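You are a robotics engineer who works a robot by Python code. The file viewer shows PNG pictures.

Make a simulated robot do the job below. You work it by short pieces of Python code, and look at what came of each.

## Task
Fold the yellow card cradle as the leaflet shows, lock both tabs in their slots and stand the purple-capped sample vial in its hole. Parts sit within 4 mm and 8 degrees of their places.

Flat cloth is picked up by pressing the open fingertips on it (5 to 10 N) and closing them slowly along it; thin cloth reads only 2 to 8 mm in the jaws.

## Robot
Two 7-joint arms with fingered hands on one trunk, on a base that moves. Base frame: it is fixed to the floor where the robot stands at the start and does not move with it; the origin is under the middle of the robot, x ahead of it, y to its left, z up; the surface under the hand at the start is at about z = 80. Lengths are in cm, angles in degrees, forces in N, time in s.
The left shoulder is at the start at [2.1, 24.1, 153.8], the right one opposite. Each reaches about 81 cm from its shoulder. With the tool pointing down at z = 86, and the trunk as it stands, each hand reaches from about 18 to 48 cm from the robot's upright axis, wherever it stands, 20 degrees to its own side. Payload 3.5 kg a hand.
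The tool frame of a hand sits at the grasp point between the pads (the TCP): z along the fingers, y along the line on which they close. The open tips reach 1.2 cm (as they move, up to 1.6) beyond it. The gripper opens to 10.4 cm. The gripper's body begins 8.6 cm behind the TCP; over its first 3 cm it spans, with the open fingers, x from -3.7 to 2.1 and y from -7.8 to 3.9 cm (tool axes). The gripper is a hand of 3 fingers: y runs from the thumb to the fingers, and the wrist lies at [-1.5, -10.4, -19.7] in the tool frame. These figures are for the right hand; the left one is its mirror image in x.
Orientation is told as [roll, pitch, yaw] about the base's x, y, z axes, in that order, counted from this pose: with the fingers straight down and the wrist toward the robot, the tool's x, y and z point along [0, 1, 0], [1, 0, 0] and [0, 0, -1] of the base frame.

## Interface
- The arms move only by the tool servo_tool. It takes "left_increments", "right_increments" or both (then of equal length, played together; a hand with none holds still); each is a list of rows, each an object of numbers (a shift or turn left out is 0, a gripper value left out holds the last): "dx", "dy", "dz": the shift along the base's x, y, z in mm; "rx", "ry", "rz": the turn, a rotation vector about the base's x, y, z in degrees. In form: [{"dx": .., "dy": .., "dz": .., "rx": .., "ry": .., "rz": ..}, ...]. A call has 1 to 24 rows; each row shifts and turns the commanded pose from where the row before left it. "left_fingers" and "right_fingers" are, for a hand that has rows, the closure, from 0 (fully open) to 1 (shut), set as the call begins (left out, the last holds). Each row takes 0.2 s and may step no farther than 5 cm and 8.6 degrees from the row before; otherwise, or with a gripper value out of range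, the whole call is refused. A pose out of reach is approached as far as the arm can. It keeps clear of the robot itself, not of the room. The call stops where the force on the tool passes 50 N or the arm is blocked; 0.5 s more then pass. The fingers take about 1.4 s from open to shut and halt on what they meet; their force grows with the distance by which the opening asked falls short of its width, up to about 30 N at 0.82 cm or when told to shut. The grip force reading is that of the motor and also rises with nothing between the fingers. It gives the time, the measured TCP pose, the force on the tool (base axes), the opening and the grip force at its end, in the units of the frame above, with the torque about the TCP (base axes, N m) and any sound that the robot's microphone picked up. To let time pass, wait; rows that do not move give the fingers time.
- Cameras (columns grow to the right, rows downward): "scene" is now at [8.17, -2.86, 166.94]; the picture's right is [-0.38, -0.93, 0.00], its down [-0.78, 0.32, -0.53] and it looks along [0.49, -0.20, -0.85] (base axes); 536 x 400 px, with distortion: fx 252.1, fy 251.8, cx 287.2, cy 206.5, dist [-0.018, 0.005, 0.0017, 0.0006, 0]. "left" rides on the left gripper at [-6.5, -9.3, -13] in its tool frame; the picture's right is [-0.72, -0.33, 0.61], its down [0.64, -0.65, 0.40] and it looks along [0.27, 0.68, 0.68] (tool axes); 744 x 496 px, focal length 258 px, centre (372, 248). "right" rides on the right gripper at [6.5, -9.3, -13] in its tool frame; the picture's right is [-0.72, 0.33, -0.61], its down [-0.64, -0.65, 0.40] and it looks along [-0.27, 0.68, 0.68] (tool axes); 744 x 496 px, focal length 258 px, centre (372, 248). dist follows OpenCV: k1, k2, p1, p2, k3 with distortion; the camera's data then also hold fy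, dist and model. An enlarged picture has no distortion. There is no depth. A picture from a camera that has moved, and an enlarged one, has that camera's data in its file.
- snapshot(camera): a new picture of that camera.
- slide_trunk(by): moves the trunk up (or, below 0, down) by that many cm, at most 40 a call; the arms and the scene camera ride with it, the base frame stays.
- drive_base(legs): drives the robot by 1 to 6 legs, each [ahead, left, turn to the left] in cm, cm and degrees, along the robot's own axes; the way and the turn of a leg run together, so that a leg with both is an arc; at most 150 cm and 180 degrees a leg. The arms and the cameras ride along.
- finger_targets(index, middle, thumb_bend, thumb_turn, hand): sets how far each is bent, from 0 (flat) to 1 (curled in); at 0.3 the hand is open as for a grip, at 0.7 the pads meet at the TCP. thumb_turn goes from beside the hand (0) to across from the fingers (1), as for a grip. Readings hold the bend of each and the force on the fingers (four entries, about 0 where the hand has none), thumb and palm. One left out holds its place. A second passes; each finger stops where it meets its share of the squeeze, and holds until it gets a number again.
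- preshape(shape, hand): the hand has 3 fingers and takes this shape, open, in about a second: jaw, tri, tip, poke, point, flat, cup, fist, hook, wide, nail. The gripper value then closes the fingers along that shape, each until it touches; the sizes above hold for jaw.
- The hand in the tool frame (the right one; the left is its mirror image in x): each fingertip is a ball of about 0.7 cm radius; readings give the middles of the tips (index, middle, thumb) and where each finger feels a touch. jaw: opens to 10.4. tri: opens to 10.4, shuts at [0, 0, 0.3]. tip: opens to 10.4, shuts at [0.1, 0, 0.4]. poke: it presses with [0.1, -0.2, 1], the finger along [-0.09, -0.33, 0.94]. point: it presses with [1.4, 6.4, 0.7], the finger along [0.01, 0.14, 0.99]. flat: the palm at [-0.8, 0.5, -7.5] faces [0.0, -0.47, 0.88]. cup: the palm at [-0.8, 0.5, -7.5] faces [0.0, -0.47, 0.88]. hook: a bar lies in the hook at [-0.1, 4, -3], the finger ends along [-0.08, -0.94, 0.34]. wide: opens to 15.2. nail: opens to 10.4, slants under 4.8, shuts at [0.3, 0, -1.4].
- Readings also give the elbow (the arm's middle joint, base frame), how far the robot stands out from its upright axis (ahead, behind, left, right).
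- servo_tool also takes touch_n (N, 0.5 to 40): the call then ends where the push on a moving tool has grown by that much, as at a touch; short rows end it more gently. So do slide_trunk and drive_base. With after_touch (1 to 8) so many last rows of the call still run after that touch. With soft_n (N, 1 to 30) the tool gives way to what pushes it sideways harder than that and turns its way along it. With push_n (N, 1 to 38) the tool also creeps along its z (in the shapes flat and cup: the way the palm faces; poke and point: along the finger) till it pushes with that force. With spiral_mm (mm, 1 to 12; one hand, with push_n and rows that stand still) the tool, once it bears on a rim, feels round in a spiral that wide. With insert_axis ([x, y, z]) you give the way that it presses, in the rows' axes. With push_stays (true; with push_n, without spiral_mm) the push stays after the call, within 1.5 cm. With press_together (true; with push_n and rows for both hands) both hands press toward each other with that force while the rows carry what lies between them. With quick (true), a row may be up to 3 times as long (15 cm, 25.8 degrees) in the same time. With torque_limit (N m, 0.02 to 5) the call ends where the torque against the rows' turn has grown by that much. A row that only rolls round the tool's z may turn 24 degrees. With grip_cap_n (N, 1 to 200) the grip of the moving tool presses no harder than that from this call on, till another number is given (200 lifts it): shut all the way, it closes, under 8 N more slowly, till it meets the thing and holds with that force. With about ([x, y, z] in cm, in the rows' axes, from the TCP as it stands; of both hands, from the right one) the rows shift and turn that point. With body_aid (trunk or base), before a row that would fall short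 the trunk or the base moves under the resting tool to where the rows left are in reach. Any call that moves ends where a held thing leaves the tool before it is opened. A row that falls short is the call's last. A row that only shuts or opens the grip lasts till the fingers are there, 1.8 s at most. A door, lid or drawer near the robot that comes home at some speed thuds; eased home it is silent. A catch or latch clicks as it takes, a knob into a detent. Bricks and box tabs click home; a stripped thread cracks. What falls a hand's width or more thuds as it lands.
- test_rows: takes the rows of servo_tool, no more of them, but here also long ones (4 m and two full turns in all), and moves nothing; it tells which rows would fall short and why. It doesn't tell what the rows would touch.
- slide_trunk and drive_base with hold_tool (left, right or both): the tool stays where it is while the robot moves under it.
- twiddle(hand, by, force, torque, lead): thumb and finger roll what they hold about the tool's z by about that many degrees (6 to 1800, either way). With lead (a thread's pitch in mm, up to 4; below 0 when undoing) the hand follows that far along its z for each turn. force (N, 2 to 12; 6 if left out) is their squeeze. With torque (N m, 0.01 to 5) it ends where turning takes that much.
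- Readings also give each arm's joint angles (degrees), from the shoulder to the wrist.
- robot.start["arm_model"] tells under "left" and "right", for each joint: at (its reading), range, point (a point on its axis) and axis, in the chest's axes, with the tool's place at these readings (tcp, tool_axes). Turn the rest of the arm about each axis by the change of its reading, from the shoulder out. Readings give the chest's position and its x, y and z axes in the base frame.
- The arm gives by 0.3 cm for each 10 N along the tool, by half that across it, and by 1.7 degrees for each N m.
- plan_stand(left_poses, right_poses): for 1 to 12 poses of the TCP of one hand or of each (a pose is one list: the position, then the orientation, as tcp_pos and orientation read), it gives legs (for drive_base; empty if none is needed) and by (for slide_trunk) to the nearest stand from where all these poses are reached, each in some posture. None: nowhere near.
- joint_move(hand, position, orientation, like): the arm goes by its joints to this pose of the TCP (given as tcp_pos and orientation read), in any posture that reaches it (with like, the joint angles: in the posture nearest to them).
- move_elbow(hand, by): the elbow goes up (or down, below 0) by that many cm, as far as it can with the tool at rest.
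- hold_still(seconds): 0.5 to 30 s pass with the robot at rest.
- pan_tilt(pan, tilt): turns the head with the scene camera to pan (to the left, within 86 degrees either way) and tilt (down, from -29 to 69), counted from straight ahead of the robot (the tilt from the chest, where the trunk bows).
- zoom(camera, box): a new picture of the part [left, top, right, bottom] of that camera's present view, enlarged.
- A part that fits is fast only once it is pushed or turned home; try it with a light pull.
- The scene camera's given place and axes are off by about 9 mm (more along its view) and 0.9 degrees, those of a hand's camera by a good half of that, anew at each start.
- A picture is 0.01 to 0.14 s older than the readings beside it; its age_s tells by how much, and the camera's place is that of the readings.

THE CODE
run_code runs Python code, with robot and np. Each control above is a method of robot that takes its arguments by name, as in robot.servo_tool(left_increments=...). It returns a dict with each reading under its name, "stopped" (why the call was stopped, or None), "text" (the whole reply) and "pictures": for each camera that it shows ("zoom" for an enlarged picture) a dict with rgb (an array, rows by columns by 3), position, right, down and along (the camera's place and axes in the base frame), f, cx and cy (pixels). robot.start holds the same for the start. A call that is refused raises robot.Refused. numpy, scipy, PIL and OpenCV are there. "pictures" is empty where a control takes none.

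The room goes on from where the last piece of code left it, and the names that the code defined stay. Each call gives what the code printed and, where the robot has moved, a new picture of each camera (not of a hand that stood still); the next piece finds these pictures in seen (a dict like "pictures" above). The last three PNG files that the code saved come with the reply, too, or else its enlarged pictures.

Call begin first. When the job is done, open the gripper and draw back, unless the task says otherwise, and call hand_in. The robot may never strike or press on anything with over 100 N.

Request:
begin()

```text
The code runs in /workdir/runs/start0.
clock: 0.0
left_tcp_pos: [28.33, -1.02, 106.45]
left_orientation: [0.0, 0.0, 0.0]
left_force: [-0.9, -0.2, -0.1]
left_moment: [0.01, -0.01, -0.04]
left_width: 10.36
left_grip_force: 0.1
left_shape: jaw
left_bend: [0.3, 0.3, 0.3, 0.97]
left_finger forces: [0.1, 0.0, 0.0, 0.0, 0.1, 0.0]
left_fingertips: [[-0.54, 5.77, 0.35], [1.15, 5.91, 0.41], [0.03, -5.93, 0.2]]
left_joint angles: [-0.1, 5.1, -58.5, 105.7, -29.0, -81.5, 58.3]
left_elbow: [3.37, 24.35, 123.72]
right_tcp_pos: [39.26, -37.77, 110.7]
right_orientation: [0.0, 0.0, 0.1]
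right_force: [0.8, -0.2, -0.2]
right_moment: [-0.02, -0.03, -0.02]
right_width: 10.37
right_grip_force: 0.1
right_shape: jaw
right_bend: [0.3, 0.3, 0.3, 0.97]
right_finger forces: [0.0, 0.0, 0.1, 0.1, 0.0, 0.0]
right_fingertips: [[0.6, 5.86, 0.35], [-1.1, 5.92, 0.42], [-0.02, -5.87, 0.15]]
right_joint angles: [-9.1, 44.4, -4.7, 108.8, 30.7, -55.9, 19.7]
right_elbow: [1.45, -44.75, 131.85]
trunk travel left (down, up): [-63.2, 12.2]
robot x, y, heading: [0.17, 0.34, -0.2]
stands out: [46.8, 24.0, 31.1, 52.3]
chest position: [0.11, -0.02, 153.81]
chest axes: [[1.0, 0.0, -0.0032], [0.0, 1.0, 0.0], [0.0032, 0.0, 1.0]]
head pan, tilt: [-22.1, 57.9]
at 0 s; pictures: scene, right, left
```

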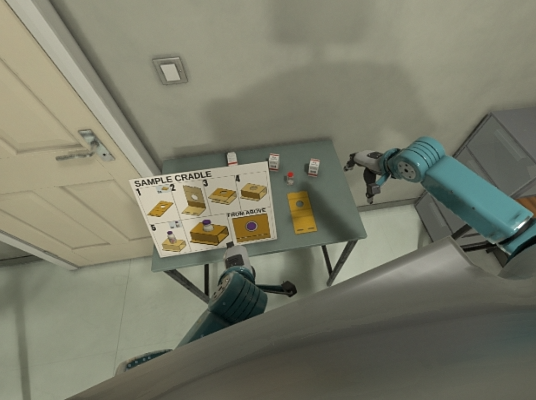

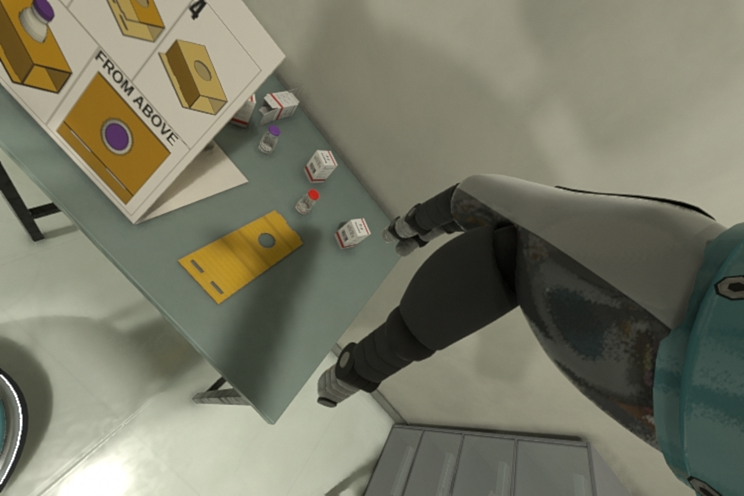

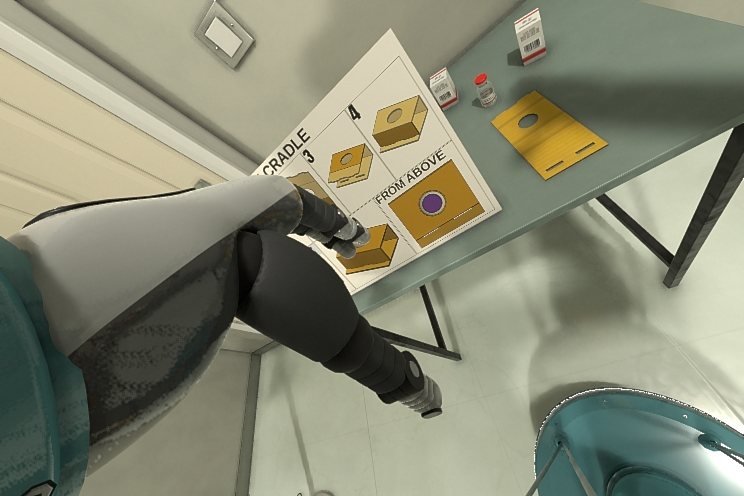

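```python
from PIL import Image
import os, json
print(os.getcwd())
def sv(p,name):
    Image.fromarray(p['rgb']).save(name)
r=robot.zoom(camera='scene',box=[120,155,285,265]); sv(r['pictures']['zoom'],'z1.png'); print(r['pictures']['zoom']['rgb'].shape)
r=robot.zoom(camera='scene',box=[250,140,350,245]); sv(r['pictures']['zoom'],'z2.png')
r=robot.zoom(camera='right',box=[165,180,325,310]); sv(r['pictures']['zoom'],'z3.png')
print(r['text'])
print(robot.start.keys())
print(robot.start['arm_model'])
```

```text
/workdir/runs/start0
(396, 536, 3)
3.82 times; it has an f, cx and cy of its own
dict_keys(['stopped', 'text', 'clock', 'left_tcp_pos', 'left_orientation', 'left_force', 'left_moment', 'left_width', 'left_grip_force', 'left_shape', 'left_bend', 'left_finger forces', 'left_fingertips', 'left_joint angles', 'left_elbow', 'right_tcp_pos', 'right_orientation', 'right_force', 'right_moment', 'right_width', 'right_grip_force', 'right_shape', 'right_bend', 'right_finger forces', 'right_fingertips', 'right_joint angles', 'right_elbow', 'trunk travel left (down, up)', 'robot x, y, heading', 'stands out', 'chest position', 'chest axes', 'head pan, tilt', 'pictures', 'arm_model'])
{'left': {'at': [-0.1, 5.07, -58.48, 105.71, -29.0, -81.49, 58.28], 'range': [[-66.0, 170.0], [-23.0, 147.0], [-147.0, 147.0], [2.0, 144.0], [-164.0, 164.0], [-115.0, 115.0], [-172.0, 172.0]], 'point': [[2.0, 17.35, 0.0], [2.0, 24.05, 0.0], [1.98, 24.85, -9.01], [3.45, 24.28, -30.26], [8.34, 16.37, -31.33], [17.87, 0.44, -27.61], [21.2, 0.44, -31.99]], 'axis': [[0.0, -1.0, 0.0], [1.0, 0.0, -0.0017], [0.0017, -0.0883, 0.9961], [-0.8525, -0.5208, -0.0447], [-0.5037, 0.8413, -0.1964], [-0.6777, -0.5257, -0.5141], [-0.6044, 0.0001, 0.7967]], 'slides': [False, False, False, False, False, False, False], 'tcp':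 [28.38, -1.07, -47.3], 'tool_axes': [[0.0, 1.0, -0.0001], [1.0, 0.0, 0.0032], [0.0032, -0.0001, -1.0]]}, 'right': {'at': [-9.1, 44.43, -4.67, 108.78, 30.73, -55.92, 19.74], 'range': [[-66.0, 170.0], [-23.0, 147.0], [-147.0, 147.0], [2.0, 144.0], [-164.0, 164.0], [-115.0, 115.0], [-172.0, 172.0]], 'point': [[2.0, -17.35, 0.0], [2.0, -24.05, 0.0], [0.98, -30.39, -6.38], [1.4, -45.0, -21.88], [10.54, -44.35, -23.78], [28.7, -39.04, -23.31], [32.03, -39.04, -27.7]], 'axis': [[0.0, -1.0, 0.0], [-0.9874, 0.0, 0.1581], [-0.1129, -0.7001, -0.7051], [0.1907, -0.7117, 0.6761], [0.9596, 0.2804, 0.0245], [0.2697, -0.9409, 0.2048], [0.6043, -0.0002, -0.7967]], 'slides': [False, False, False, False, False, False, False], 'tcp': [39.21, -37.54, -43.01], 'tool_axes': [[-0.0007, 1.0, -0.0008], [1.0, 0.0007, 0.0031], [0.0031, -0.0008, -1.0]]}}
at 0 s; pictures: z1.png, z2.png, z3.png
```

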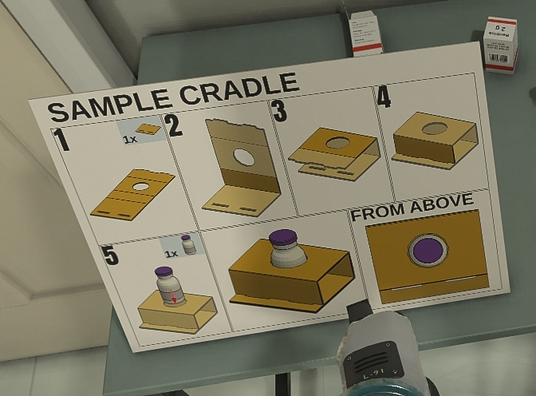

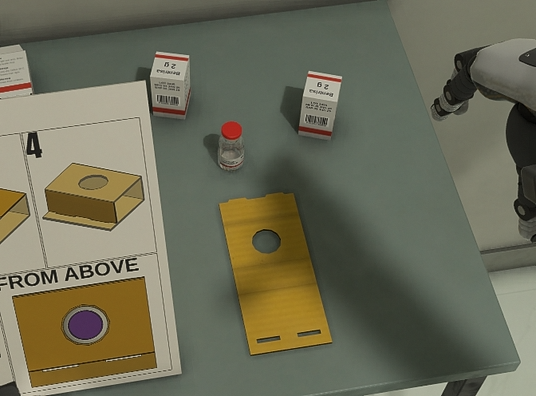

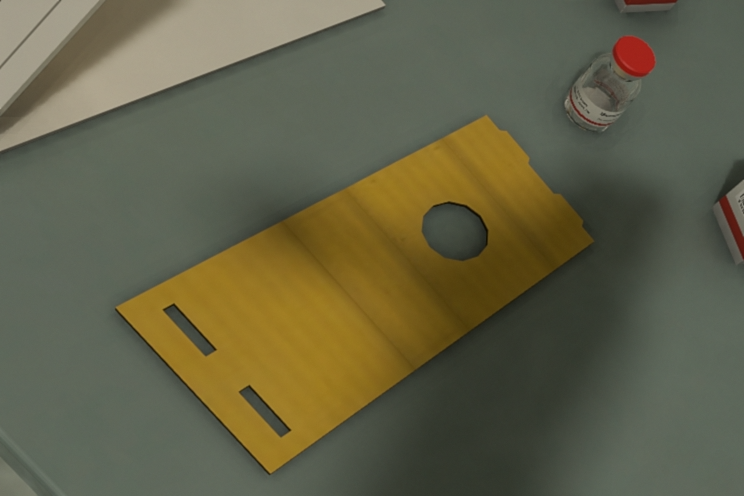

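```python
r=robot.zoom(camera='scene',box=[130,180,210,228]); sv(r['pictures']['zoom'],'z1.png')
r=robot.zoom(camera='scene',box=[198,170,275,220]); sv(r['pictures']['zoom'],'z2.png')
r=robot.zoom(camera='scene',box=[150,208,280,262]); sv(r['pictures']['zoom'],'z3.png')
```

```text
at 0 s; pictures: z1.png, z2.png, z3.png
```

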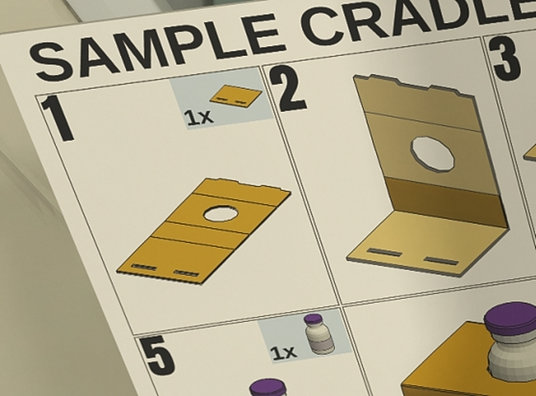

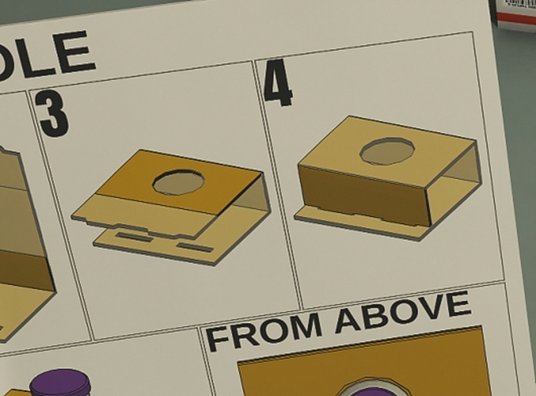

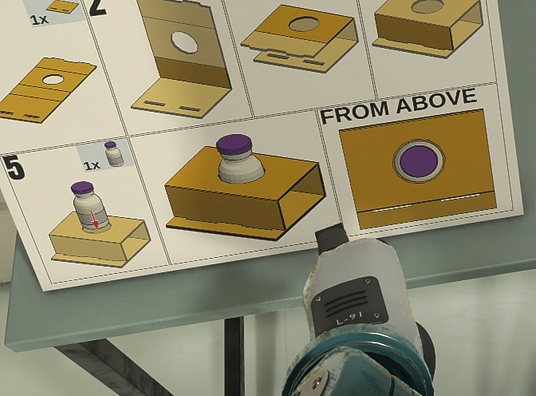

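```python
r=robot.zoom(camera='left',box=[310,85,440,195]); sv(r['pictures']['zoom'],'z1.png')
r=robot.zoom(camera='right',box=[0,0,240,220]); sv(r['pictures']['zoom'],'z2.png')
r=robot.zoom(camera='right',box=[215,75,385,260]); sv(r['pictures']['zoom'],'z3.png')
```

```text
at 0 s; pictures: z1.png, z2.png, z3.png
```

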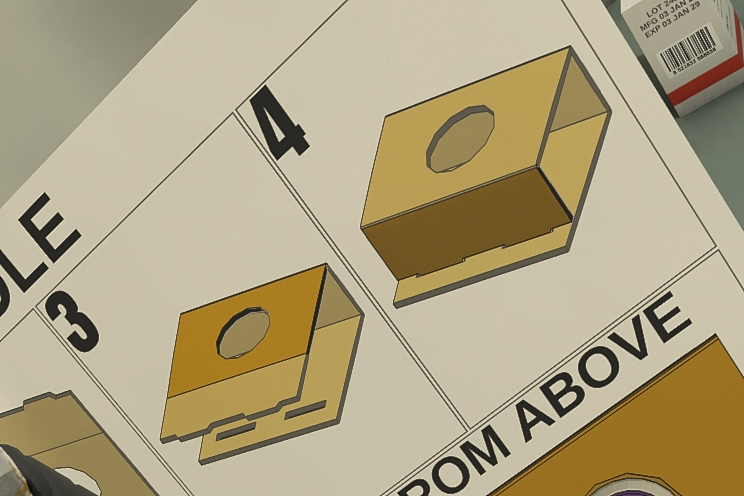

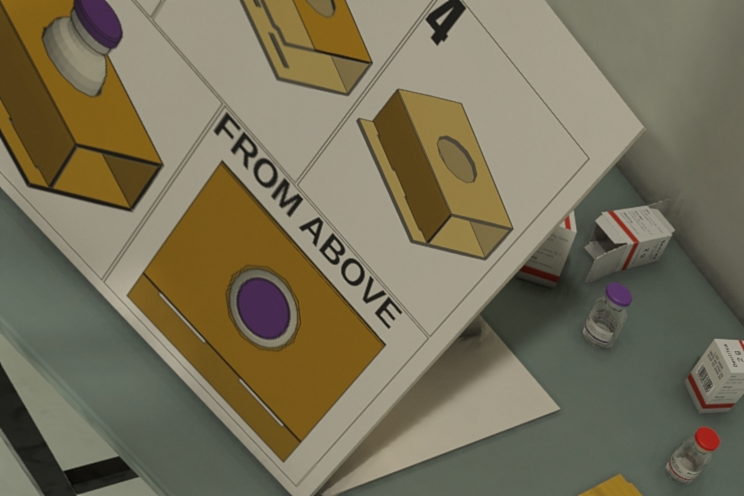

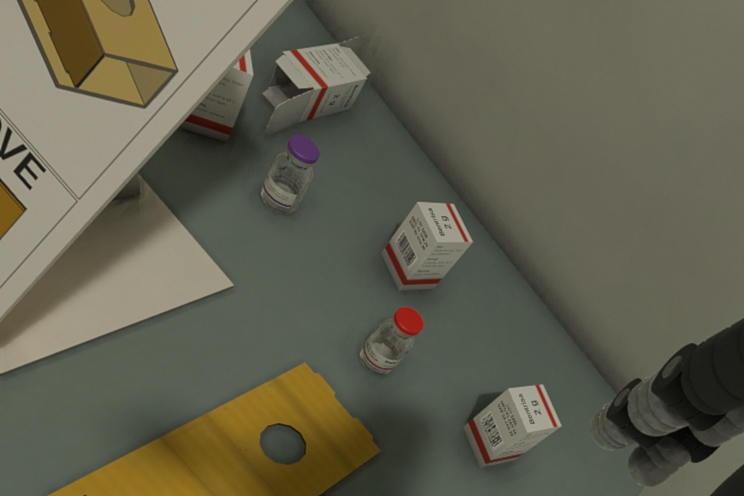

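```python
import cv2, time
from scipy.spatial.transform import Rotation as Rot
np.set_printoptions(precision=2, suppress=True, linewidth=150)
def ray(p,u,v):
    x=(u-p['cx'])/p['f']; y=(v-p['cy'])/p.get('fy',p['f'])
    if p.get('dist') is not None:
        K=np.array([[p['f'],0,p['cx']],[0,p.get('fy',p['f']),p['cy']],[0,0,1.]])
        x,y=cv2.undistortPoints(np.array([[[u,v]]],float),K,np.array(p['dist'],float))[0,0]
    d=np.array(p['right'])*x+np.array(p['down'])*y+np.array(p['along'])
    return np.array(p['position'],float), d/np.linalg.norm(d)
def onz(p,u,v,z):
    o,d=ray(p,u,v); return o+d*(z-o[2])/d[2]
def tri(obs):
    A=np.zeros((3,3)); b=np.zeros(3); rs=[]
    for p,u,v in obs:
        o,d=ray(p,u,v); M=np.eye(3)-np.outer(d,d); A+=M; b+=M@o; rs.append((o,M))
    X=np.linalg.solve(A,b)
    return X,[round(float(np.linalg.norm(M@(X-o))),2) for o,M in rs]
def proj(p,X):
    d=np.array(X,float)-np.array(p['position']); z=d@np.array(p['along'])
    return np.array([p['cx']+p['f']*(d@np.array(p['right']))/z, p['cy']+p.get('fy',p['f'])*(d@np.array(p['down']))/z])
def Z(cam,box,name=None):
    p=robot.zoom(camera=cam,box=[int(b) for b in box])['pictures']['zoom']
    if name: sv(p,name)
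    return p
zs=Z('scene',[250,140,350,245]); zr=Z('right',[165,180,325,310]); zl=Z('left',[470,60,630,195],'z1.png')
print({k:v for k,v in zr.items() if k!='rgb'})
print({k:v for k,v in robot.start['pictures']['scene'].items() if k!='rgb'})
for n,a,b in [('nearL',(251,354),(116,308)),('nearR',(332,342),(270,473)),('farL',(220,204),(487,115)),('farR',(294,194),(593,241)),('hole',(266,241),(455,231)),('redcap',(231,130),(634,55))]:
    print(n,tri([(zs,*a),(zr,*b)]), onz(zs,*a,80.2), onz(zr,*b,80.2))
```

```text
{'position': array([ 29.95, -31.18, 123.69]), 'right': array([ 0.33, -0.72,  0.61]), 'down': array([-0.65, -0.64, -0.4 ]), 'along': array([ 0.68, -0.27, -0.68]), 'f': 984.0, 'cx': 856.6, 'cy': 259.4, 'age_s': 0.041}
{'position': array([  8.17,  -2.86, 166.94]), 'right': array([-0.38, -0.93,  0.  ]), 'down': array([-0.78,  0.32, -0.53]), 'along': array([ 0.49, -0.2 , -0.85]), 'f': 252.1, 'cx': 287.2, 'cy': 206.5, 'fy': 251.8, 'dist': array([-0.02,  0.01,  0.  ,  0.  ,  0.  ]), 'model': 'radial', 'age_s': 0.026}
nearL (array([ 45.9 , -21.87,  79.34]), [0.36, 0.36]) [ 45.91 -21.64  80.2 ] [ 45.22 -22.14  80.2 ]
nearR (array([ 44.07, -30.23,  79.16]), [0.4, 0.4]) [ 44.04 -29.83  80.2 ] [ 43.35 -30.37  80.2 ]
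farL (array([ 65.21, -26.12,  78.41]), [0.14, 0.14]) [ 64.22 -25.71  80.2 ] [ 63.65 -26.29  80.2 ]
farR (array([ 63.79, -34.77,  77.6 ]), [0.17, 0.17]) [ 62.35 -33.92  80.2 ] [ 61.69 -34.52  80.2 ]
hole (array([ 58.69, -29.05,  78.05]), [0.29, 0.29]) [ 57.79 -28.5   80.2 ] [ 57.01 -29.12  80.2 ]
redcap (array([ 70.88, -29.74,  83.61]), [0.08, 0.08]) [ 73.54 -30.9   80.2 ] [ 74.25 -29.58  80.2 ]
at 0 s; pictures: z1.png
```

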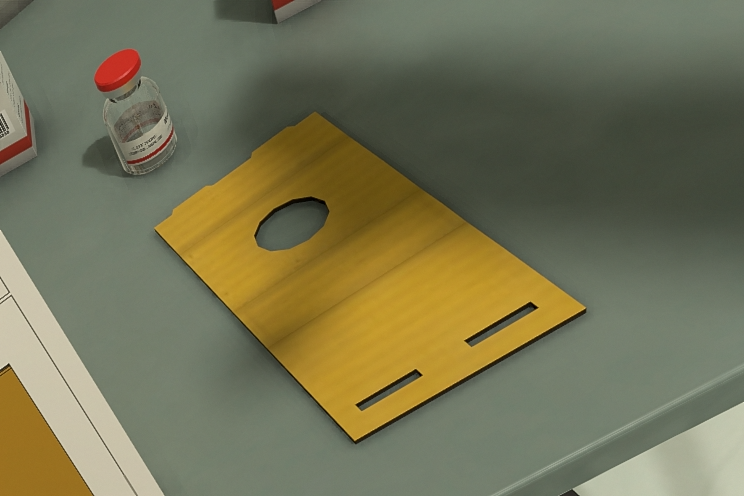

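```python
S0=robot.start['pictures']['scene']; R0=robot.start['pictures']['right']; L0=robot.start['pictures']['left']
for n,a in [('tNR',(366,237)),('tFR',(333,139)),('tNL',(152,271)),('tFL',(163,162))]:
    print(n,onz(S0,*a,80))
print('tNR r',onz(R0,273,423,80))
print('leaf TR',tri([(S0,268,161),(R0,285,57),(L0,391,28)]))
print('leaf BR',tri([(S0,277,239),(R0,133,223),(L0,501,209)]))
print('stand foot far R',onz(R0,247,181,80))
print('purple base',onz(R0,266,148,80))
r=robot.pan_tilt(pan=-60,tilt=45); sv(robot.snapshot(camera='scene')['pictures']['scene'],'z1.png')
r=robot.pan_tilt(pan=30,tilt=50); sv(robot.snapshot(camera='scene')['pictures']['scene'],'z2.png')
r=robot.pan_tilt(pan=-22,tilt=58)
print(r['text'])
```

```text
tNR [ 34.78 -45.9   80.  ]
tFR [ 86.46 -58.96  80.  ]
tNL [51.78 30.87 80.  ]
tFL [102.72  20.49  80.  ]
tNR r [ 34.23 -46.88  80.  ]
leaf TR (array([ 61.01, -18.22, 106.6 ]), [0.47, 0.19, 0.56])
leaf BR (array([ 45.97, -14.81,  80.35]), [0.72, 0.14, 0.81])
stand foot far R [ 64.9  -18.81  80.  ]
purple base [ 75.36 -15.63  80.  ]
clock: 5.1
left_tcp_pos: [28.33, -1.02, 106.45]
left_orientation: [0.0, 0.0, 0.0]
left_force: [0.4, 0.1, 0.2]
left_moment: [0.0, 0.02, 0.02]
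left_width: 10.36
left_grip_force: 0.1
left_shape: jaw
left_bend: [0.3, 0.3, 0.3, 0.97]
left_finger forces: [0.0, 0.0, 0.0, 0.0, 0.1, 0.1]
left_fingertips: [[-0.54, 5.77, 0.35], [1.15, 5.91, 0.41], [0.03, -5.93, 0.2]]
left_joint angles: [-0.1, 5.1, -58.5, 105.7, -29.0, -81.5, 58.3]
left_elbow: [3.37, 24.35, 123.72]
right_tcp_pos: [39.26, -37.77, 110.69]
right_orientation: [0.0, 0.0, 0.1]
right_force: [1.1, 0.2, 0.3]
right_moment: [0.02, -0.01, 0.02]
right_width: 10.37
right_grip_force: 0.1
right_shape: jaw
right_bend: [0.3, 0.3, 0.3, 0.97]
right_finger forces: [0.1, 0.0, 0.0, 0.0, 0.0, 0.0]
right_fingertips: [[0.6, 5.86, 0.35], [-1.1, 5.92, 0.42], [-0.02, -5.87, 0.15]]
right_joint angles: [-9.1, 44.4, -4.7, 108.8, 30.7, -55.9, 19.7]
right_elbow: [1.45, -44.75, 131.85]
trunk travel left (down, up): [-63.2, 12.2]
robot x, y, heading: [0.17, 0.34, -0.2]
stands out: [46.8, 24.0, 31.1, 52.3]
chest position: [0.11, -0.02, 153.81]
chest axes: [[1.0, 0.0, -0.0032], [0.0, 1.0, 0.0], [0.0032, 0.0, 1.0]]
head pan, tilt: [-21.9, 57.9]
at 5 s; pictures: scene, z1.png, z2.png
```

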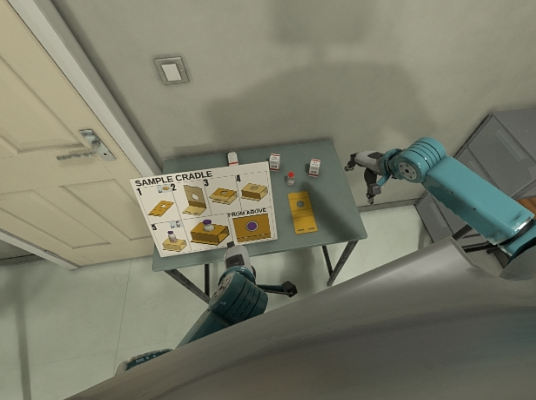

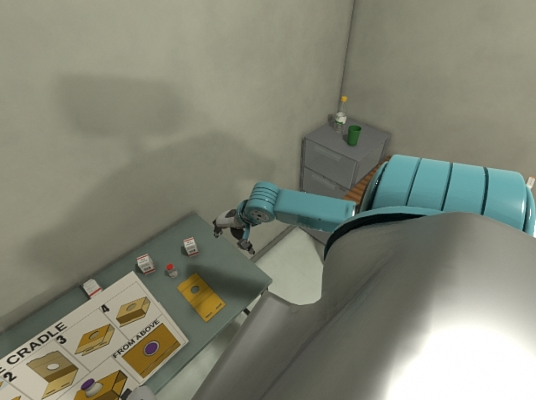

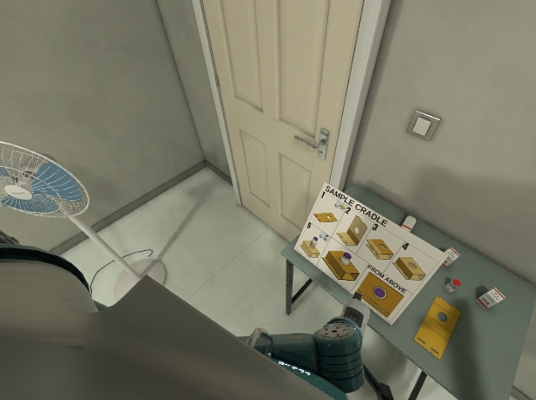

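```python
from scipy.optimize import least_squares
R0t=np.array([[0,1,0],[1,0,0],[0,0,-1.]]).T
def rpy2R(o): return Rot.from_euler('xyz',o,degrees=True).as_matrix()@R0t
def R2rpy(R): return Rot.from_matrix(R@R0t.T).as_euler('xyz',degrees=True)
def rv(ax,deg): ax=np.array(ax,float); return Rot.from_rotvec(ax/np.linalg.norm(ax)*np.radians(deg)).as_matrix()
ST={'r':r}
def upd(r):
    if 'left_tcp_pos' in r: ST['r']=r
    return r
def P(h): return np.array(ST['r'][h+'_tcp_pos'],float)
def RR(h): return rpy2R(ST['r'][h+'_orientation'])
def tips(h): return P(h)+np.array(ST['r'][h+'_fingertips'])@RR(h).T
def show(h,r=None):
    r=r or ST['r']
    print(h,'pos',r[h+'_tcp_pos'],'ori',r[h+'_orientation'],'F',r[h+'_force'],'w',r[h+'_width'],'grip',r[h+'_grip_force'],'ff',r[h+'_finger forces'],'stop:',r['stopped'])
    extra=[k for k in r if k not in robot.start]
    for k in extra: print('   ',k,r[k])
AM=robot.start['arm_model']
def fk(h,q):
    m=AM[h]; R=np.eye(3); t=np.zeros(3); pts=[]
    for i in range(7):
        p=np.array(m['point'][i]); pts.append(R@p+t)
        Ri=rv(m['axis'][i],q[i]-m['at'][i]); t=R@(p-Ri@p)+t; R=R@Ri
    return R@np.array(m['tcp'])+t, R@np.array(m['tool_axes']).T, np.array(pts)
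def ik(h,p,R,q0,w=0.002,qref=None):
    m=AM[h]; lo,hi=np.array(m['range']).T; mid=(lo+hi)/2
    qref=q0 if qref is None else qref
    def f(q):
        pp,Rr,_=fk(h,q)
        return np.r_[pp-p,20*Rot.from_matrix(Rr@R.T).as_rotvec(),w*(q-qref)]
    s=least_squares(f,np.clip(q0,lo+3.1,hi-3.1),bounds=(lo+3,hi-3))
    return s.x,np.linalg.norm(s.fun[:6])
for h in ['left','right']:
    print(fk(h,r[h+'_joint angles'])[0]+np.array(r['chest position']))
TH=-12.5
U=np.array([np.cos(np.radians(TH)),np.sin(np.radians(TH)),0]); V=np.array([-U[1],U[0],0]); ZZ=np.array([0,0,1.])
T=np.c_[U,V,ZZ]
def W(u,v,z): return T@np.array([u,v,z],float)
def uvz(X): return np.array(X)@T
def Rfold(a):
    # right hand from the right side; a=0 thumb up, 90 thumb toward -u, -90 thumb toward +u
    y=-ZZ; z=V; R=np.c_[np.cross(y,z),y,z]
    return rv(-V,a)@R
print(uvz(Rfold(90)[:,1]))
def chest(p,R,st):
    u,v,hd,zc=st; C=rv(ZZ,TH+hd); return C.T@(p-W(u,v,zc)),C.T@R
Rhold=rv(U,-45)@T@R0t
print(uvz(Rhold[:,2]))
for st in [(12,-35,0,125),(15,-50,20,125),(18,-58,35,125),(25,-66,50,125),(18,-58,35,115),(18,-58,35,135)]:
    print(st)
    q=np.array(AM['right']['at'])
    for a in [90,45,0,-45,-90]:
        q,e=ik('right',*chest(W(56,-39,83),Rfold(a),st),q); print('  R',a,q.round(),round(e,2))
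    q=np.array(AM['right']['at'])
    for a in [90,135,190]:
        q,e=ik('right',*chest(W(56,-39,83),Rfold(a),st),q); print('  R',a,q.round(),round(e,2))
    q,e=ik('left',*chest(W(53,-31,81.5),Rhold,st),np.array(AM['left']['at'])); print('  L',q.round(),round(e,2))
```

```text
[ 28.48  -1.07 106.49]
[ 39.32 -37.52 110.79]
[ 1. -0. -0.]
[ 0.   -0.71 -0.71]
(12, -35, 0, 125)
  R 90 [ 10.  -9.  17.  57.  90. -66. -28.] 0.0
  R 45 [  8. -12.  16.  77.  52. -72.  38.] 0.0
  R 0 [ 21. -10.  15.  68.  38. -95.  81.] 0.0
  R -45 [  50.   -2.   16.   12.   38. -100.  102.] 0.36
  R -90 [  48.   -1.   20.   11.   47. -112.  141.] 5.41
  R 90 [ 10.  -9.  17.  57.  90. -66. -28.] 0.0
  R 135 [ 30.  -2.  24.  11. 103. -90. -93.] 2.35
  R 190 [  35.    1.    7.   11.  105. -106. -140.] 7.36
  L [ 13.  30. -47.  99.  27. -30.  62.] 0.0
(15, -50, 20, 125)
  R 90 [  5.  21. -47.  74.  32.  27.  79.] 0.0
  R 45 [  1.  22. -36.  93.  42. -18. 103.] 0.0
  R 0 [ 11.  23. -33.  90.  68. -50. 123.] 0.0
  R -45 [ 22.  17. -29.  66.  91. -77. 136.] 0.0
  R -90 [  42.    4.  -22.   11.  102. -101.  141.] 0.72
  R 90 [  5.  21. -47.  74.  32.  27.  79.] 0.0
  R 135 [ 21.   7. -54.  28.  17.  76.  63.] 0.01
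  R 190 [ 32.   4. -57.  11.  -2.  99.  24.] 3.62
  L [ 10.   9. -14.  84.  59. -60.  -4.] 0.0
(18, -58, 35, 125)
  R 90 [ -7.  12. -32.  79.  37.  26.  63.] 0.0
  R 45 [-15.  -1. -12.  98.  33. -24.  88.] 0.0
  R 0 [ -6.   0.  -5.  99.  44. -61. 120.] 0.0
  R -45 [  6.   1.   3.  81.  65. -86. 141.] 0.0
  R -90 [  20.   -0.   12.   49.   81. -101.  158.] 0.0
  R 90 [ -7.  12. -32.  79.  37.  26.  63.] 0.0
  R 135 [  9.   8. -40.  44.  18.  68.  51.] 0.0
  R 190 [ 27.   5. -49.  11.  -0.  99.  16.] 1.68
  L [ 24.  -0.  -8.  64.  58. -73. -22.] 0.0
(25, -66, 50, 125)
  R 90 [-15.  -2. -23.  79.  37.  32.  50.] 0.0
  R 45 [-23. -20.  -4. 100.  20. -17.  85.] 0.0
  R 0 [-16. -20.   5. 107.  28. -58. 116.] 0.0
  R -45 [ -3. -17.  17.  95.  50. -85. 140.] 0.0
  R -90 [  7. -14.  29.  71.  70. -99. 161.] 0.0
  R 90 [-15.  -2. -23.  79.  37.  32.  50.] 0.0
  R 135 [ -0.   1. -29.  50.  18.  67.  38.] 0.0
  R 190 [ 18.   4. -38.  22.  -1.  94.   6.] 0.01
  L [ 39.  -5.  -2.  37.  54. -81. -41.] 0.01
(18, -58, 35, 115)
  R 90 [-16.   6. -20. 105.  49.   3.  41.] 0.0
  R 45 [-18. -18.  -1. 119.  25. -49.  81.] 0.0
  R 0 [ -3. -20.   9. 118.  29. -89. 116.] 0.0
  R -45 [  11.  -19.   22.  101.   46. -112.  147.] 0.0
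  R -90 [  18.  -10.   25.   71.   74. -112.  169.] 2.64
  R 90 [-16.   6. -20. 105.  49.   3.  41.] 0.0
  R 135 [ -1.  19. -36.  84.  23.  44.  43.] 0.0
  R 190 [ 15.  22. -42.  63.  -1.  72.  22.] 0.0
  L [ 25.   3. -11.  83.  58. -82.  -4.] 0.0
(18, -58, 35, 135)
  R 90 [  9.  -0. -34.  28.  19.  54.  84.] 0.01
  R 45 [ -2.  11. -32.  69.  37.   4. 101.] 0.0
  R 0 [  3.  16. -30.  74.  69. -31. 113.] 0.0
  R -45 [ 16.  11. -22.  49.  93. -65. 120.] 0.0
  R -90 [ 31.   5. -18.  11. 106. -87. 133.] 3.1
  R 90 [  9.  -0. -34.  28.  19.  54.  84.] 0.01
  R 135 [ 17.  -2. -32.  11.   7.  79.  54.] 4.54
  R 190 [ 22.   4. -40.  11. -10.  90.  13.] 7.53
  L [ 40.  -5.  12.  12.  54. -59. -58.] 0.3
at 5 s; pictures: none, as the robot has not moved
```

```python
upd(robot.pan_tilt(pan=-86,tilt=40)); SA=robot.snapshot(camera='scene')['pictures']['scene']; 
Image.fromarray(SA['rgb']).resize((1072,800)).save('z1.png')
print('cab',onz(R0,395,425,0), onz(R0,585,440,0), onz(R0,340,345,0))
print('leg', onz(L0,672,287,0), onz(L0,668,262,0),onz(L0,460,358,0))
```

```text
cab [  66.36 -137.21    0.  ] [ 152.17 -381.84    0.  ] [ 84.31 -88.55   0.  ]
leg [ 36.05 -46.19   0.  ] [ 42.45 -51.86   0.  ] [52.2  25.99  0.  ]
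at 7 s; pictures: scene, z1.png
```

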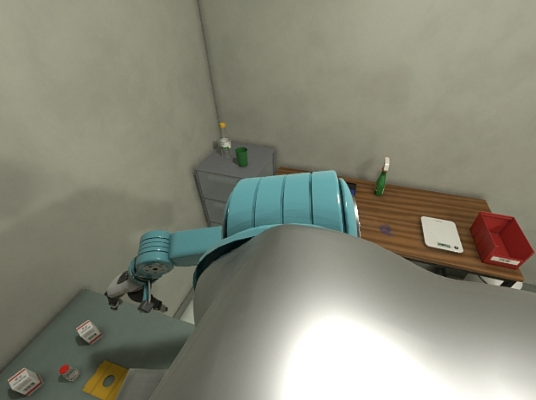

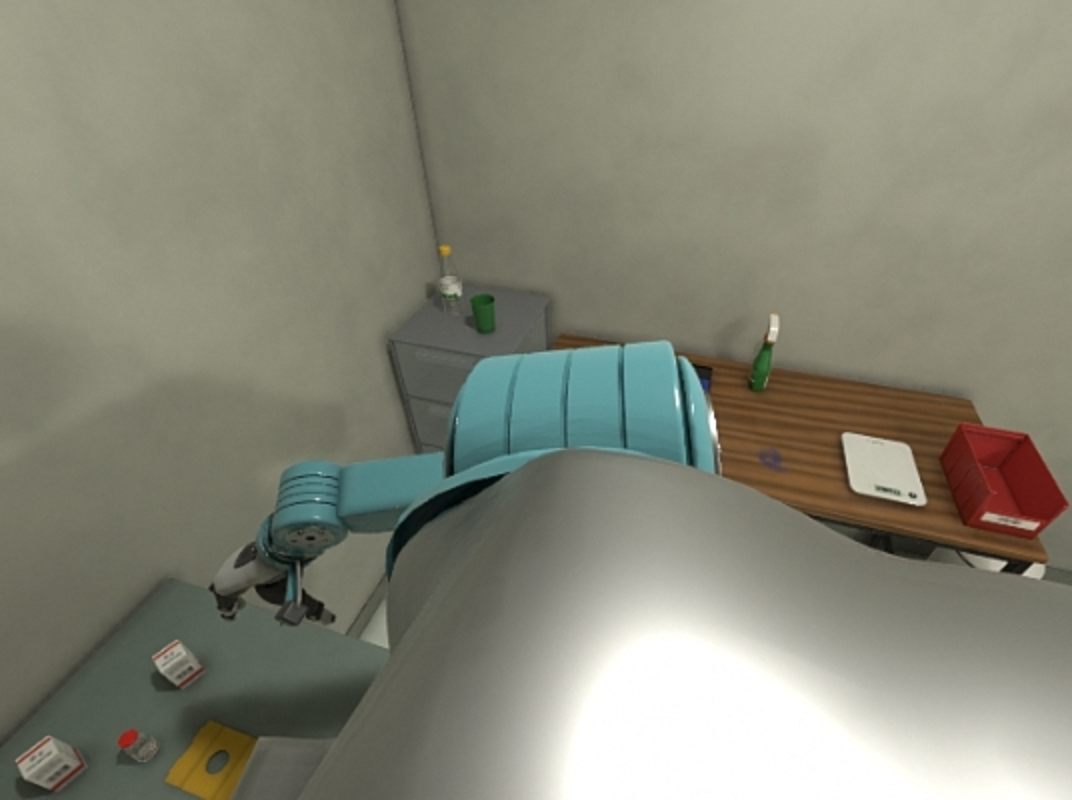

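```python
for z in [72,80,90]:
    print(z,'bench front corner',uvz(onz(SA,523,281,z)),'front mid',uvz(onz(SA,410,258,z)),'back',uvz(onz(SA,486,200,z)),uvz(onz(SA,280,168,z)))
print('cab',uvz(onz(R0,395,425,0)))
for z in [70,80,100]: print(z,uvz(onz(SA,195,169,z)),uvz(onz(SA,235,179,z)),uvz(onz(SA,275,148,z)))
print('cab top',tri([(SA,195,169),(S0,491,112)]))
```

```text
72 bench front corner [ -79.2  -100.86   72.  ] front mid [ -31.13 -100.04   72.  ] back [ -80.45 -162.22   72.  ] [  54.85 -160.99   72.  ]
80 bench front corner [-72.4  -93.32  80.  ] front mid [-28.27 -92.57  80.  ] back [ -73.54 -149.65   80.  ] [  50.67 -148.52   80.  ]
90 bench front corner [-63.89 -83.89  90.  ] front mid [-24.69 -83.22  90.  ] back [ -64.91 -133.94   90.  ] [  45.44 -132.93   90.  ]
cab [  94.49 -119.59    0.  ]
70 [ 116.67 -144.69   70.  ] [  81.87 -140.93   70.  ] [  69.97 -193.81   70.  ]
80 [ 105.34 -131.05   80.  ] [  74.04 -127.67   80.  ] [  63.33 -175.25   80.  ]
100 [  82.69 -103.78  100.  ] [  58.37 -101.15  100.  ] [  50.05 -138.11  100.  ]
cab top (array([  76.69, -155.42,   76.39]), [0.63, 0.63])
at 7 s; pictures: none, as the robot has not moved
```

```python
upd(robot.drive_base(legs=[[0,0,-55]]))
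upd(robot.pan_tilt(pan=-30,tilt=55))
print(ST['r']['robot x, y, heading'],ST['r']['stopped']); show('right'); show('left')
SB=robot.snapshot(camera='scene')['pictures']['scene']
```

```text
[-0.1, -0.31, -56.1] None
right pos [-9.23, -53.58, 110.78] ori [0.0, 0.0, -55.9] F [-0.6, 0.0, 0.3] w 10.37 grip 0.0 ff [0.1, 0.0, 0.0, 0.0, 0.0, 0.0] stop: None
left pos [14.98, -24.1, 106.52] ori [0.0, -0.1, -56.0] F [-0.2, 0.3, 0.6] w 10.36 grip 0.0 ff [0.0, 0.1, 0.1, 0.0, 0.1, 0.0] stop: None
at 11 s; pictures: scene, right, left
```

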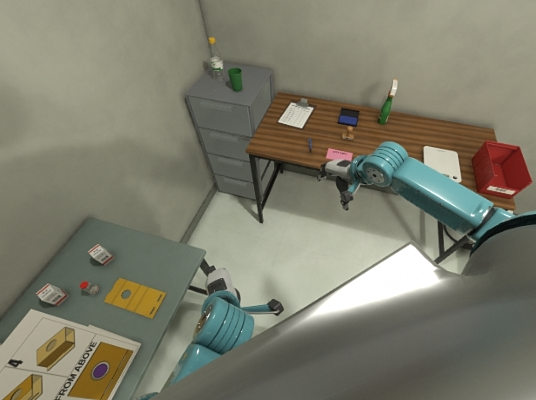

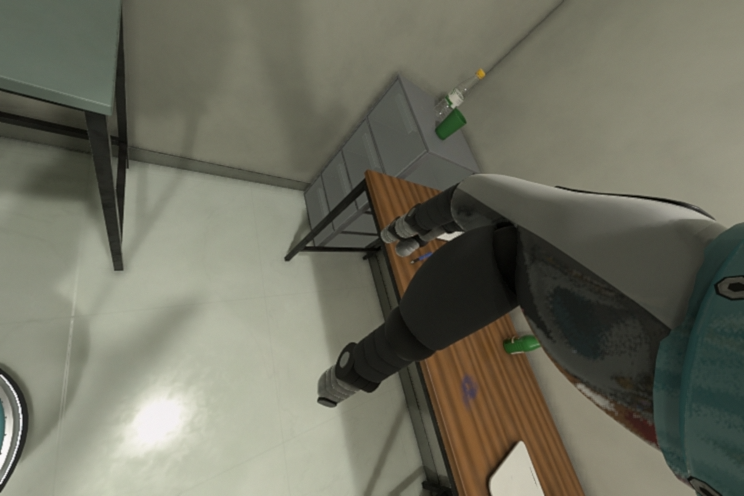

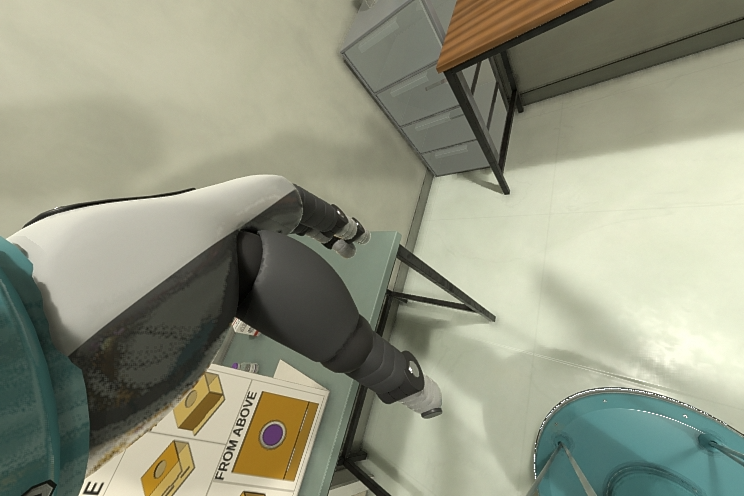

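```python
X,e=tri([(seen['scene'],246,150),(seen['right'],366,171),(seen['left'],437,69)]); print('bench corner',uvz(X),e)
X,e=tri([(seen['scene'],261,222),(seen['right'],287,260),(seen['left'],507,193)]); print('bench leg',uvz(X),e)
X,e=tri([(seen['scene'],207,250),(seen['right'],111,108),(seen['left'],401,233)]); print('table corner',uvz(X),e)
X,e=tri([(seen['right'],119,270),(seen['left'],494,320)]); print('table leg',uvz(X),e)
print('base rim',uvz(onz(seen['left'],535,440,25)),uvz(onz(seen['left'],620,388,25)))
```

```text
bench corner [  53.32 -101.51   72.75] [0.73, 0.62, 0.81]
bench leg [  52.06 -104.78   -6.69] [1.53, 0.54, 1.26]
table corner [ 43.86 -39.37  78.82] [0.62, 0.7, 1.19]
table leg [ 45.88 -36.87  -1.54] [0.79, 0.79]
base rim [22.04 -3.58 25.  ] [  6.08 -22.72  25.  ]
at 11 s; pictures: none, as the robot has not moved
```

```python
def drive_to(u,v,hd=None):
    x,y,h=ST['r']['robot x, y, heading']
    d=rv(ZZ,-h)@(W(u,v,0)-np.array([x,y,0]))
    legs=[[float(d[0]),float(d[1]),0]]
    if hd is not None: legs.append([0,0,float(TH+hd-h)])
    r=upd(robot.drive_base(legs=legs)); x,y,h=r['robot x, y, heading']
    print('base',uvz([x,y,0]),h-TH,r['stopped']); return r
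upd(robot.drive_base(legs=[[0,0,44]]))
drive_to(17,-55,32)
upd(robot.pan_tilt(pan=0,tilt=52))
show('left');show('right')
```

```text
base [ 17.17 -54.23   0.  ] 33.2 None
left pos [31.97, -47.61, 106.35] ori [-0.1, 0.0, 20.7] F [-0.4, -1.2, -0.3] w 10.36 grip 0.1 ff [0.0, 0.0, 0.0, 0.1, 0.0, 0.0] stop: None
right pos [54.95, -77.95, 110.67] ori [0.0, 0.1, 20.8] F [-0.8, -0.7, -0.2] w 10.37 grip 0.0 ff [0.0, 0.0, 0.1, 0.0, 0.0, 0.1] stop: None
at 19 s; pictures: scene, right, left
```

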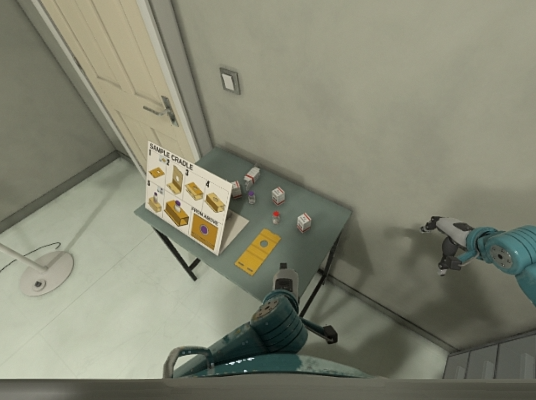

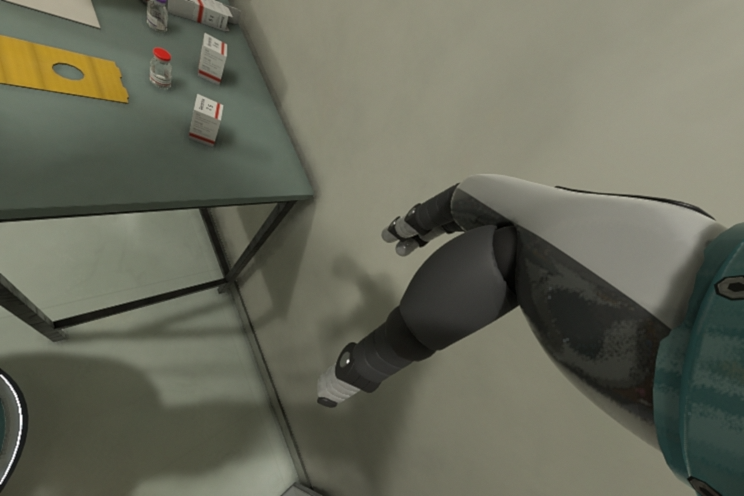

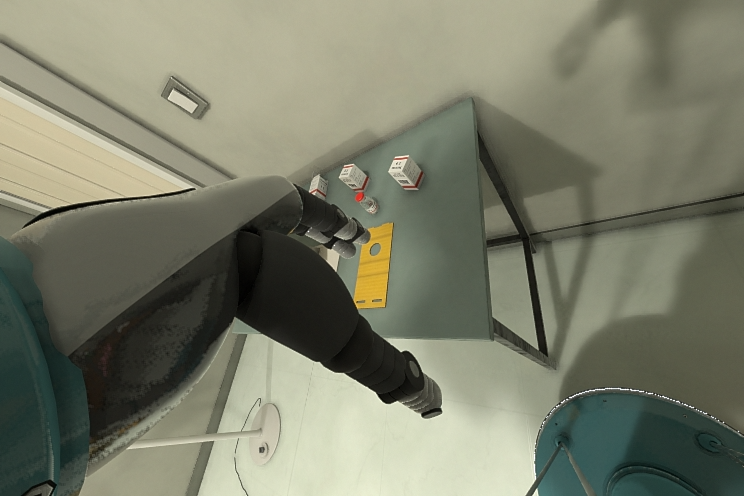

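```python
def mkrows(poses,p0,Rq):
    rows=[]
    for p,R in poses:
        d=(np.array(p)-p0)*10; w=np.degrees(Rot.from_matrix(R@Rq.T).as_rotvec())
        rows.append(dict(dx=float(d[0]),dy=float(d[1]),dz=float(d[2]),rx=float(w[0]),ry=float(w[1]),rz=float(w[2])))
        p0=np.array(p); Rq=R
    return rows
def interp(p0,Ra,p1,Rb,step=2.5,astep=6):
    w=Rot.from_matrix(Rb@Ra.T).as_rotvec()
    n=int(max(1,np.ceil(np.linalg.norm(p1-p0)/step),np.ceil(np.degrees(np.linalg.norm(w))/astep)))
    return [(p0+(p1-p0)*k/n,Rot.from_rotvec(w*k/n).as_matrix()@Ra) for k in range(1,n+1)]
def play(h,rows,**kw):
    for i in range(0,len(rows),24):
        r=upd(robot.servo_tool(**{h+'_increments':rows[i:i+24]},**kw))
        if r['stopped']: print('STOP',r['stopped']); break
    return r
def goto(h,p,R=None,step=2.5,astep=6,fingers=None,quiet=False,**kw):
    R=RR(h) if R is None else R; p=np.array(p,float)
    if fingers is not None: kw[h+'_fingers']=fingers
    r=play(h,mkrows(interp(P(h),RR(h),p,R,step,astep),P(h),RR(h)),**kw)
    if not quiet: st(h,p,R)
    return r
def st(h,p=None,R=None):
    r=ST['r']; s=f"{h} uvz {uvz(P(h))} F(uvz) {uvz(r[h+'_force'])} w {r[h+'_width']} grip {r[h+'_grip_force']} ff {r[h+'_finger forces']} q {np.round(r[h+'_joint angles'])}"
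    if p is not None: s+=f" err {uvz(P(h)-p)} {np.degrees(Rot.from_matrix(RR(h)@R.T).magnitude()):.1f}"
    print(s)
    for k in r:
        if k not in robot.start: print('   ',k,r[k])
def test(h,poses):
    r=robot.test_rows(**{h+'_increments':mkrows(poses,P(h),RR(h))}); print(r['text']); return r
def rel(h,d,n=1,**kw):
    d=W(*d)*10/n
    return play(h,[dict(dx=float(d[0]),dy=float(d[1]),dz=float(d[2]))]*n,**kw)
Rdown=T@R0t
upd(robot.slide_trunk(by=-10)); st('left'); st('right')
goto('left',W(54,-28,96),rv(ZZ,10)@Rdown)
upd(robot.slide_trunk(by=-12,hold_tool='both')); st('left'); st('right'); print(ST['r']['chest position'],ST['r']['chest axes'])
```

```text
left uvz [ 41.48 -39.61  96.56] F(uvz) [-0.47 -0.21 -0.1 ] w 10.36 grip 0.2 ff [0.0, 0.0, 0.0, 0.0, 0.0, 0.0] q [ -0.   5. -59. 106. -30. -82.  58.]
right uvz [ 70.45 -64.23 100.81] F(uvz) [-0.38  0.33 -0.3 ] w 10.37 grip 0.0 ff [0.0, 0.0, 0.0, 0.0, 0.1, 0.0] q [ -9.  45.  -5. 110.  31. -55.  21.]
left uvz [ 54.   -28.08  95.94] F(uvz) [-0.12  0.08 -0.3 ] w 10.36 grip 0.0 ff [0.0, 0.0, 0.0, 0.0, 0.0, 0.1] q [ 25.  10. -51.  84.   8. -59.  29.] err [-0.   -0.08 -0.06] 0.3
    left joints allow a turn about the tool's z of [90.0, -40.0]
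left uvz [ 53.99 -28.14  96.08] F(uvz) [-0.94  1.02  0.2 ] w 10.36 grip 0.0 ff [0.1, 0.0, 0.0, 0.0, 0.0, 0.0] q [ 32.  12. -48. 106.  13. -82.  30.]
right uvz [ 70.44 -64.19 100.84] F(uvz) [-0.52 -0.42 -1.  ] w 10.37 grip 0.0 ff [0.0, 0.0, 0.0, 0.0, 0.1, 0.0] q [ -9.  55.   8. 127.  42. -72.  27.]
[6.92, -55.99, 131.82] [[0.9338, 0.3535, -0.0555], [-0.354, 0.9352, 0.0], [0.052, 0.0196, 0.9985]]
at 26 s; pictures: scene, right, left
```

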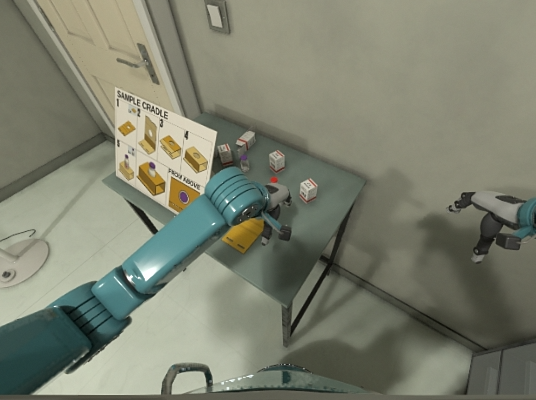

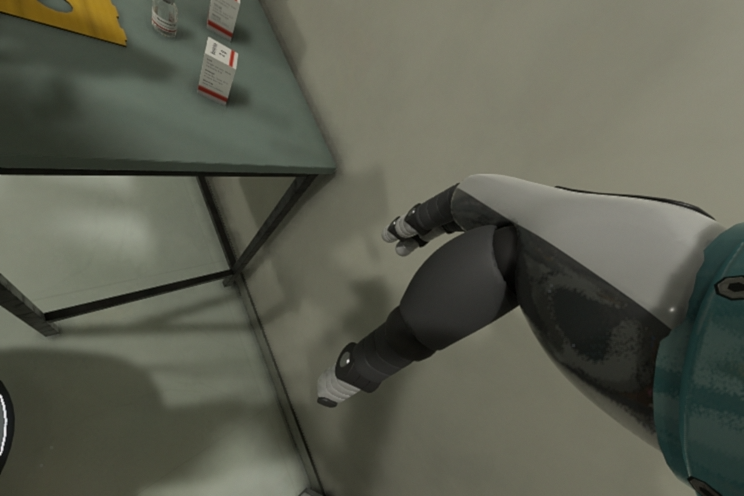

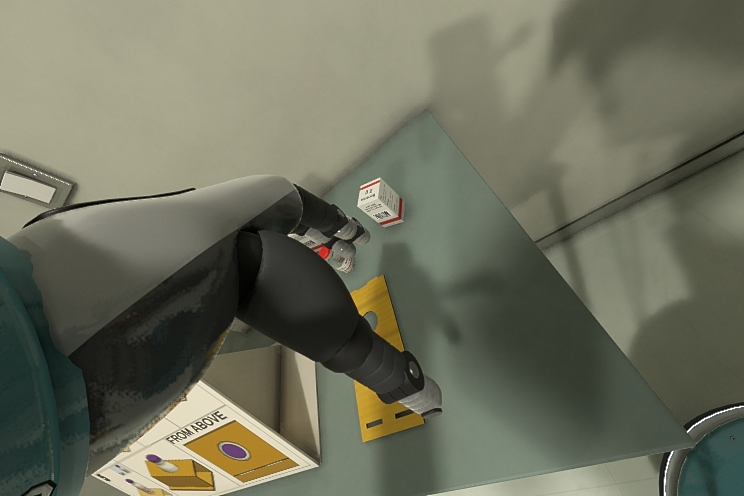

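```python
def cardbox(p,pts,m=12):
    q=np.array([proj(p,X) for X in pts]); H,Wd=p['rgb'].shape[:2]
    lo=q.min(0)-m; hi=q.max(0)+m
    return [max(0,lo[0]),max(0,lo[1]),min(Wd,hi[0]),min(H,hi[1])]
CARD=[W(49,-11.6,80),W(49,-20,80),W(68.5,-11.6,80),W(68.5,-20,80)]
views=[]
def view(cam,pts=None,m=14,name=None,keep=True):
    p=robot.snapshot(camera=cam)['pictures'][cam]
    z=Z(cam,cardbox(p,CARD if pts is None else pts,m),name)
    z['cam']=cam; z['full']=p
    if keep: views.append(z)
    return z
def sheet(ims,name,cols=2,w=None):
    ims=[i['rgb'] if isinstance(i,dict) else i for i in ims]
    H=max(i.shape[0] for i in ims); Wd=max(i.shape[1] for i in ims); rows=(len(ims)+cols-1)//cols
    o=np.zeros((H*rows,Wd*cols,3),np.uint8)
    for k,i in enumerate(ims): o[k//cols*H:k//cols*H+i.shape[0],k%cols*Wd:k%cols*Wd+i.shape[1]]=i
    im=Image.fromarray(o)
    if w: im=im.resize((w,int(o.shape[0]*w/o.shape[1])))
    im.save(name)
upd(robot.preshape(shape='poke',hand='left')); print(ST['r']['left_fingertips'],ST['r']['left_bend'])
goto('left',W(46,-19,93),rv(ZZ,25)@Rdown); view('left')
goto('left',W(50,-18,95),rv(ZZ,50)@rv(V,15)@Rdown); view('left')
goto('left',W(52,-18,92),rv(ZZ,30)@rv(V,30)@Rdown); view('left')
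goto('left',W(44,-28,92),rv(ZZ,55)@rv(V,-10)@Rdown); view('left')
sheet(views,'z1.png')
```

```text
[[-0.27, 0.35, 0.38], [0.86, -0.26, -4.18], [-0.99, 0.11, -3.87]] [0.7, 0.9, 1.0, 0.95]
left uvz [ 45.88 -19.04  92.79] F(uvz) [ 0.68  0.15 -1.5 ] w 0.0 grip 0.1 ff [0.0, 0.0, 0.0, 0.0, 0.1, 0.0] q [ 19.  26. -39. 116.   9. -80.  37.] err [-0.12 -0.04 -0.21] 0.4
    left joints allow a turn about the tool's z of [220.0, -70.0]
left uvz [ 50.12 -17.89  95.29] F(uvz) [ 0.51 -0.91  0.1 ] w 0.0 grip 0.1 ff [0.1, 0.0, 0.1, 0.1, 0.1, 0.0] q [  35.   12.  -36.   97.   10. -103.   52.] err [0.12 0.11 0.29] 0.3
    left joints allow a turn about the tool's z of [130.0, -40.0]
left uvz [ 52.01 -18.08  91.86] F(uvz) [-0.5  0.4  0. ] w 0.0 grip 0.0 ff [0.0, 0.0, 0.0, 0.0, 0.0, 0.1] q [ 47.  10. -42.  71.  31. -94.  32.] err [ 0.01 -0.08 -0.14] 0.3
    left joints allow a turn about the tool's z of [70.0, -70.0]
left uvz [ 43.84 -27.85  92.07] F(uvz) [-0.01 -0.41 -0.2 ] w 0.0 grip 0.1 ff [0.0, 0.0, 0.0, 0.1, 0.0, 0.0] q [  20.   15.  -65.  116.  -27. -104.   79.] err [-0.16  0.15  0.07] 0.4
    left joints allow a turn about the tool's z of [310.0, -30.0]
at 34 s; pictures: scene, left, z1.png
```

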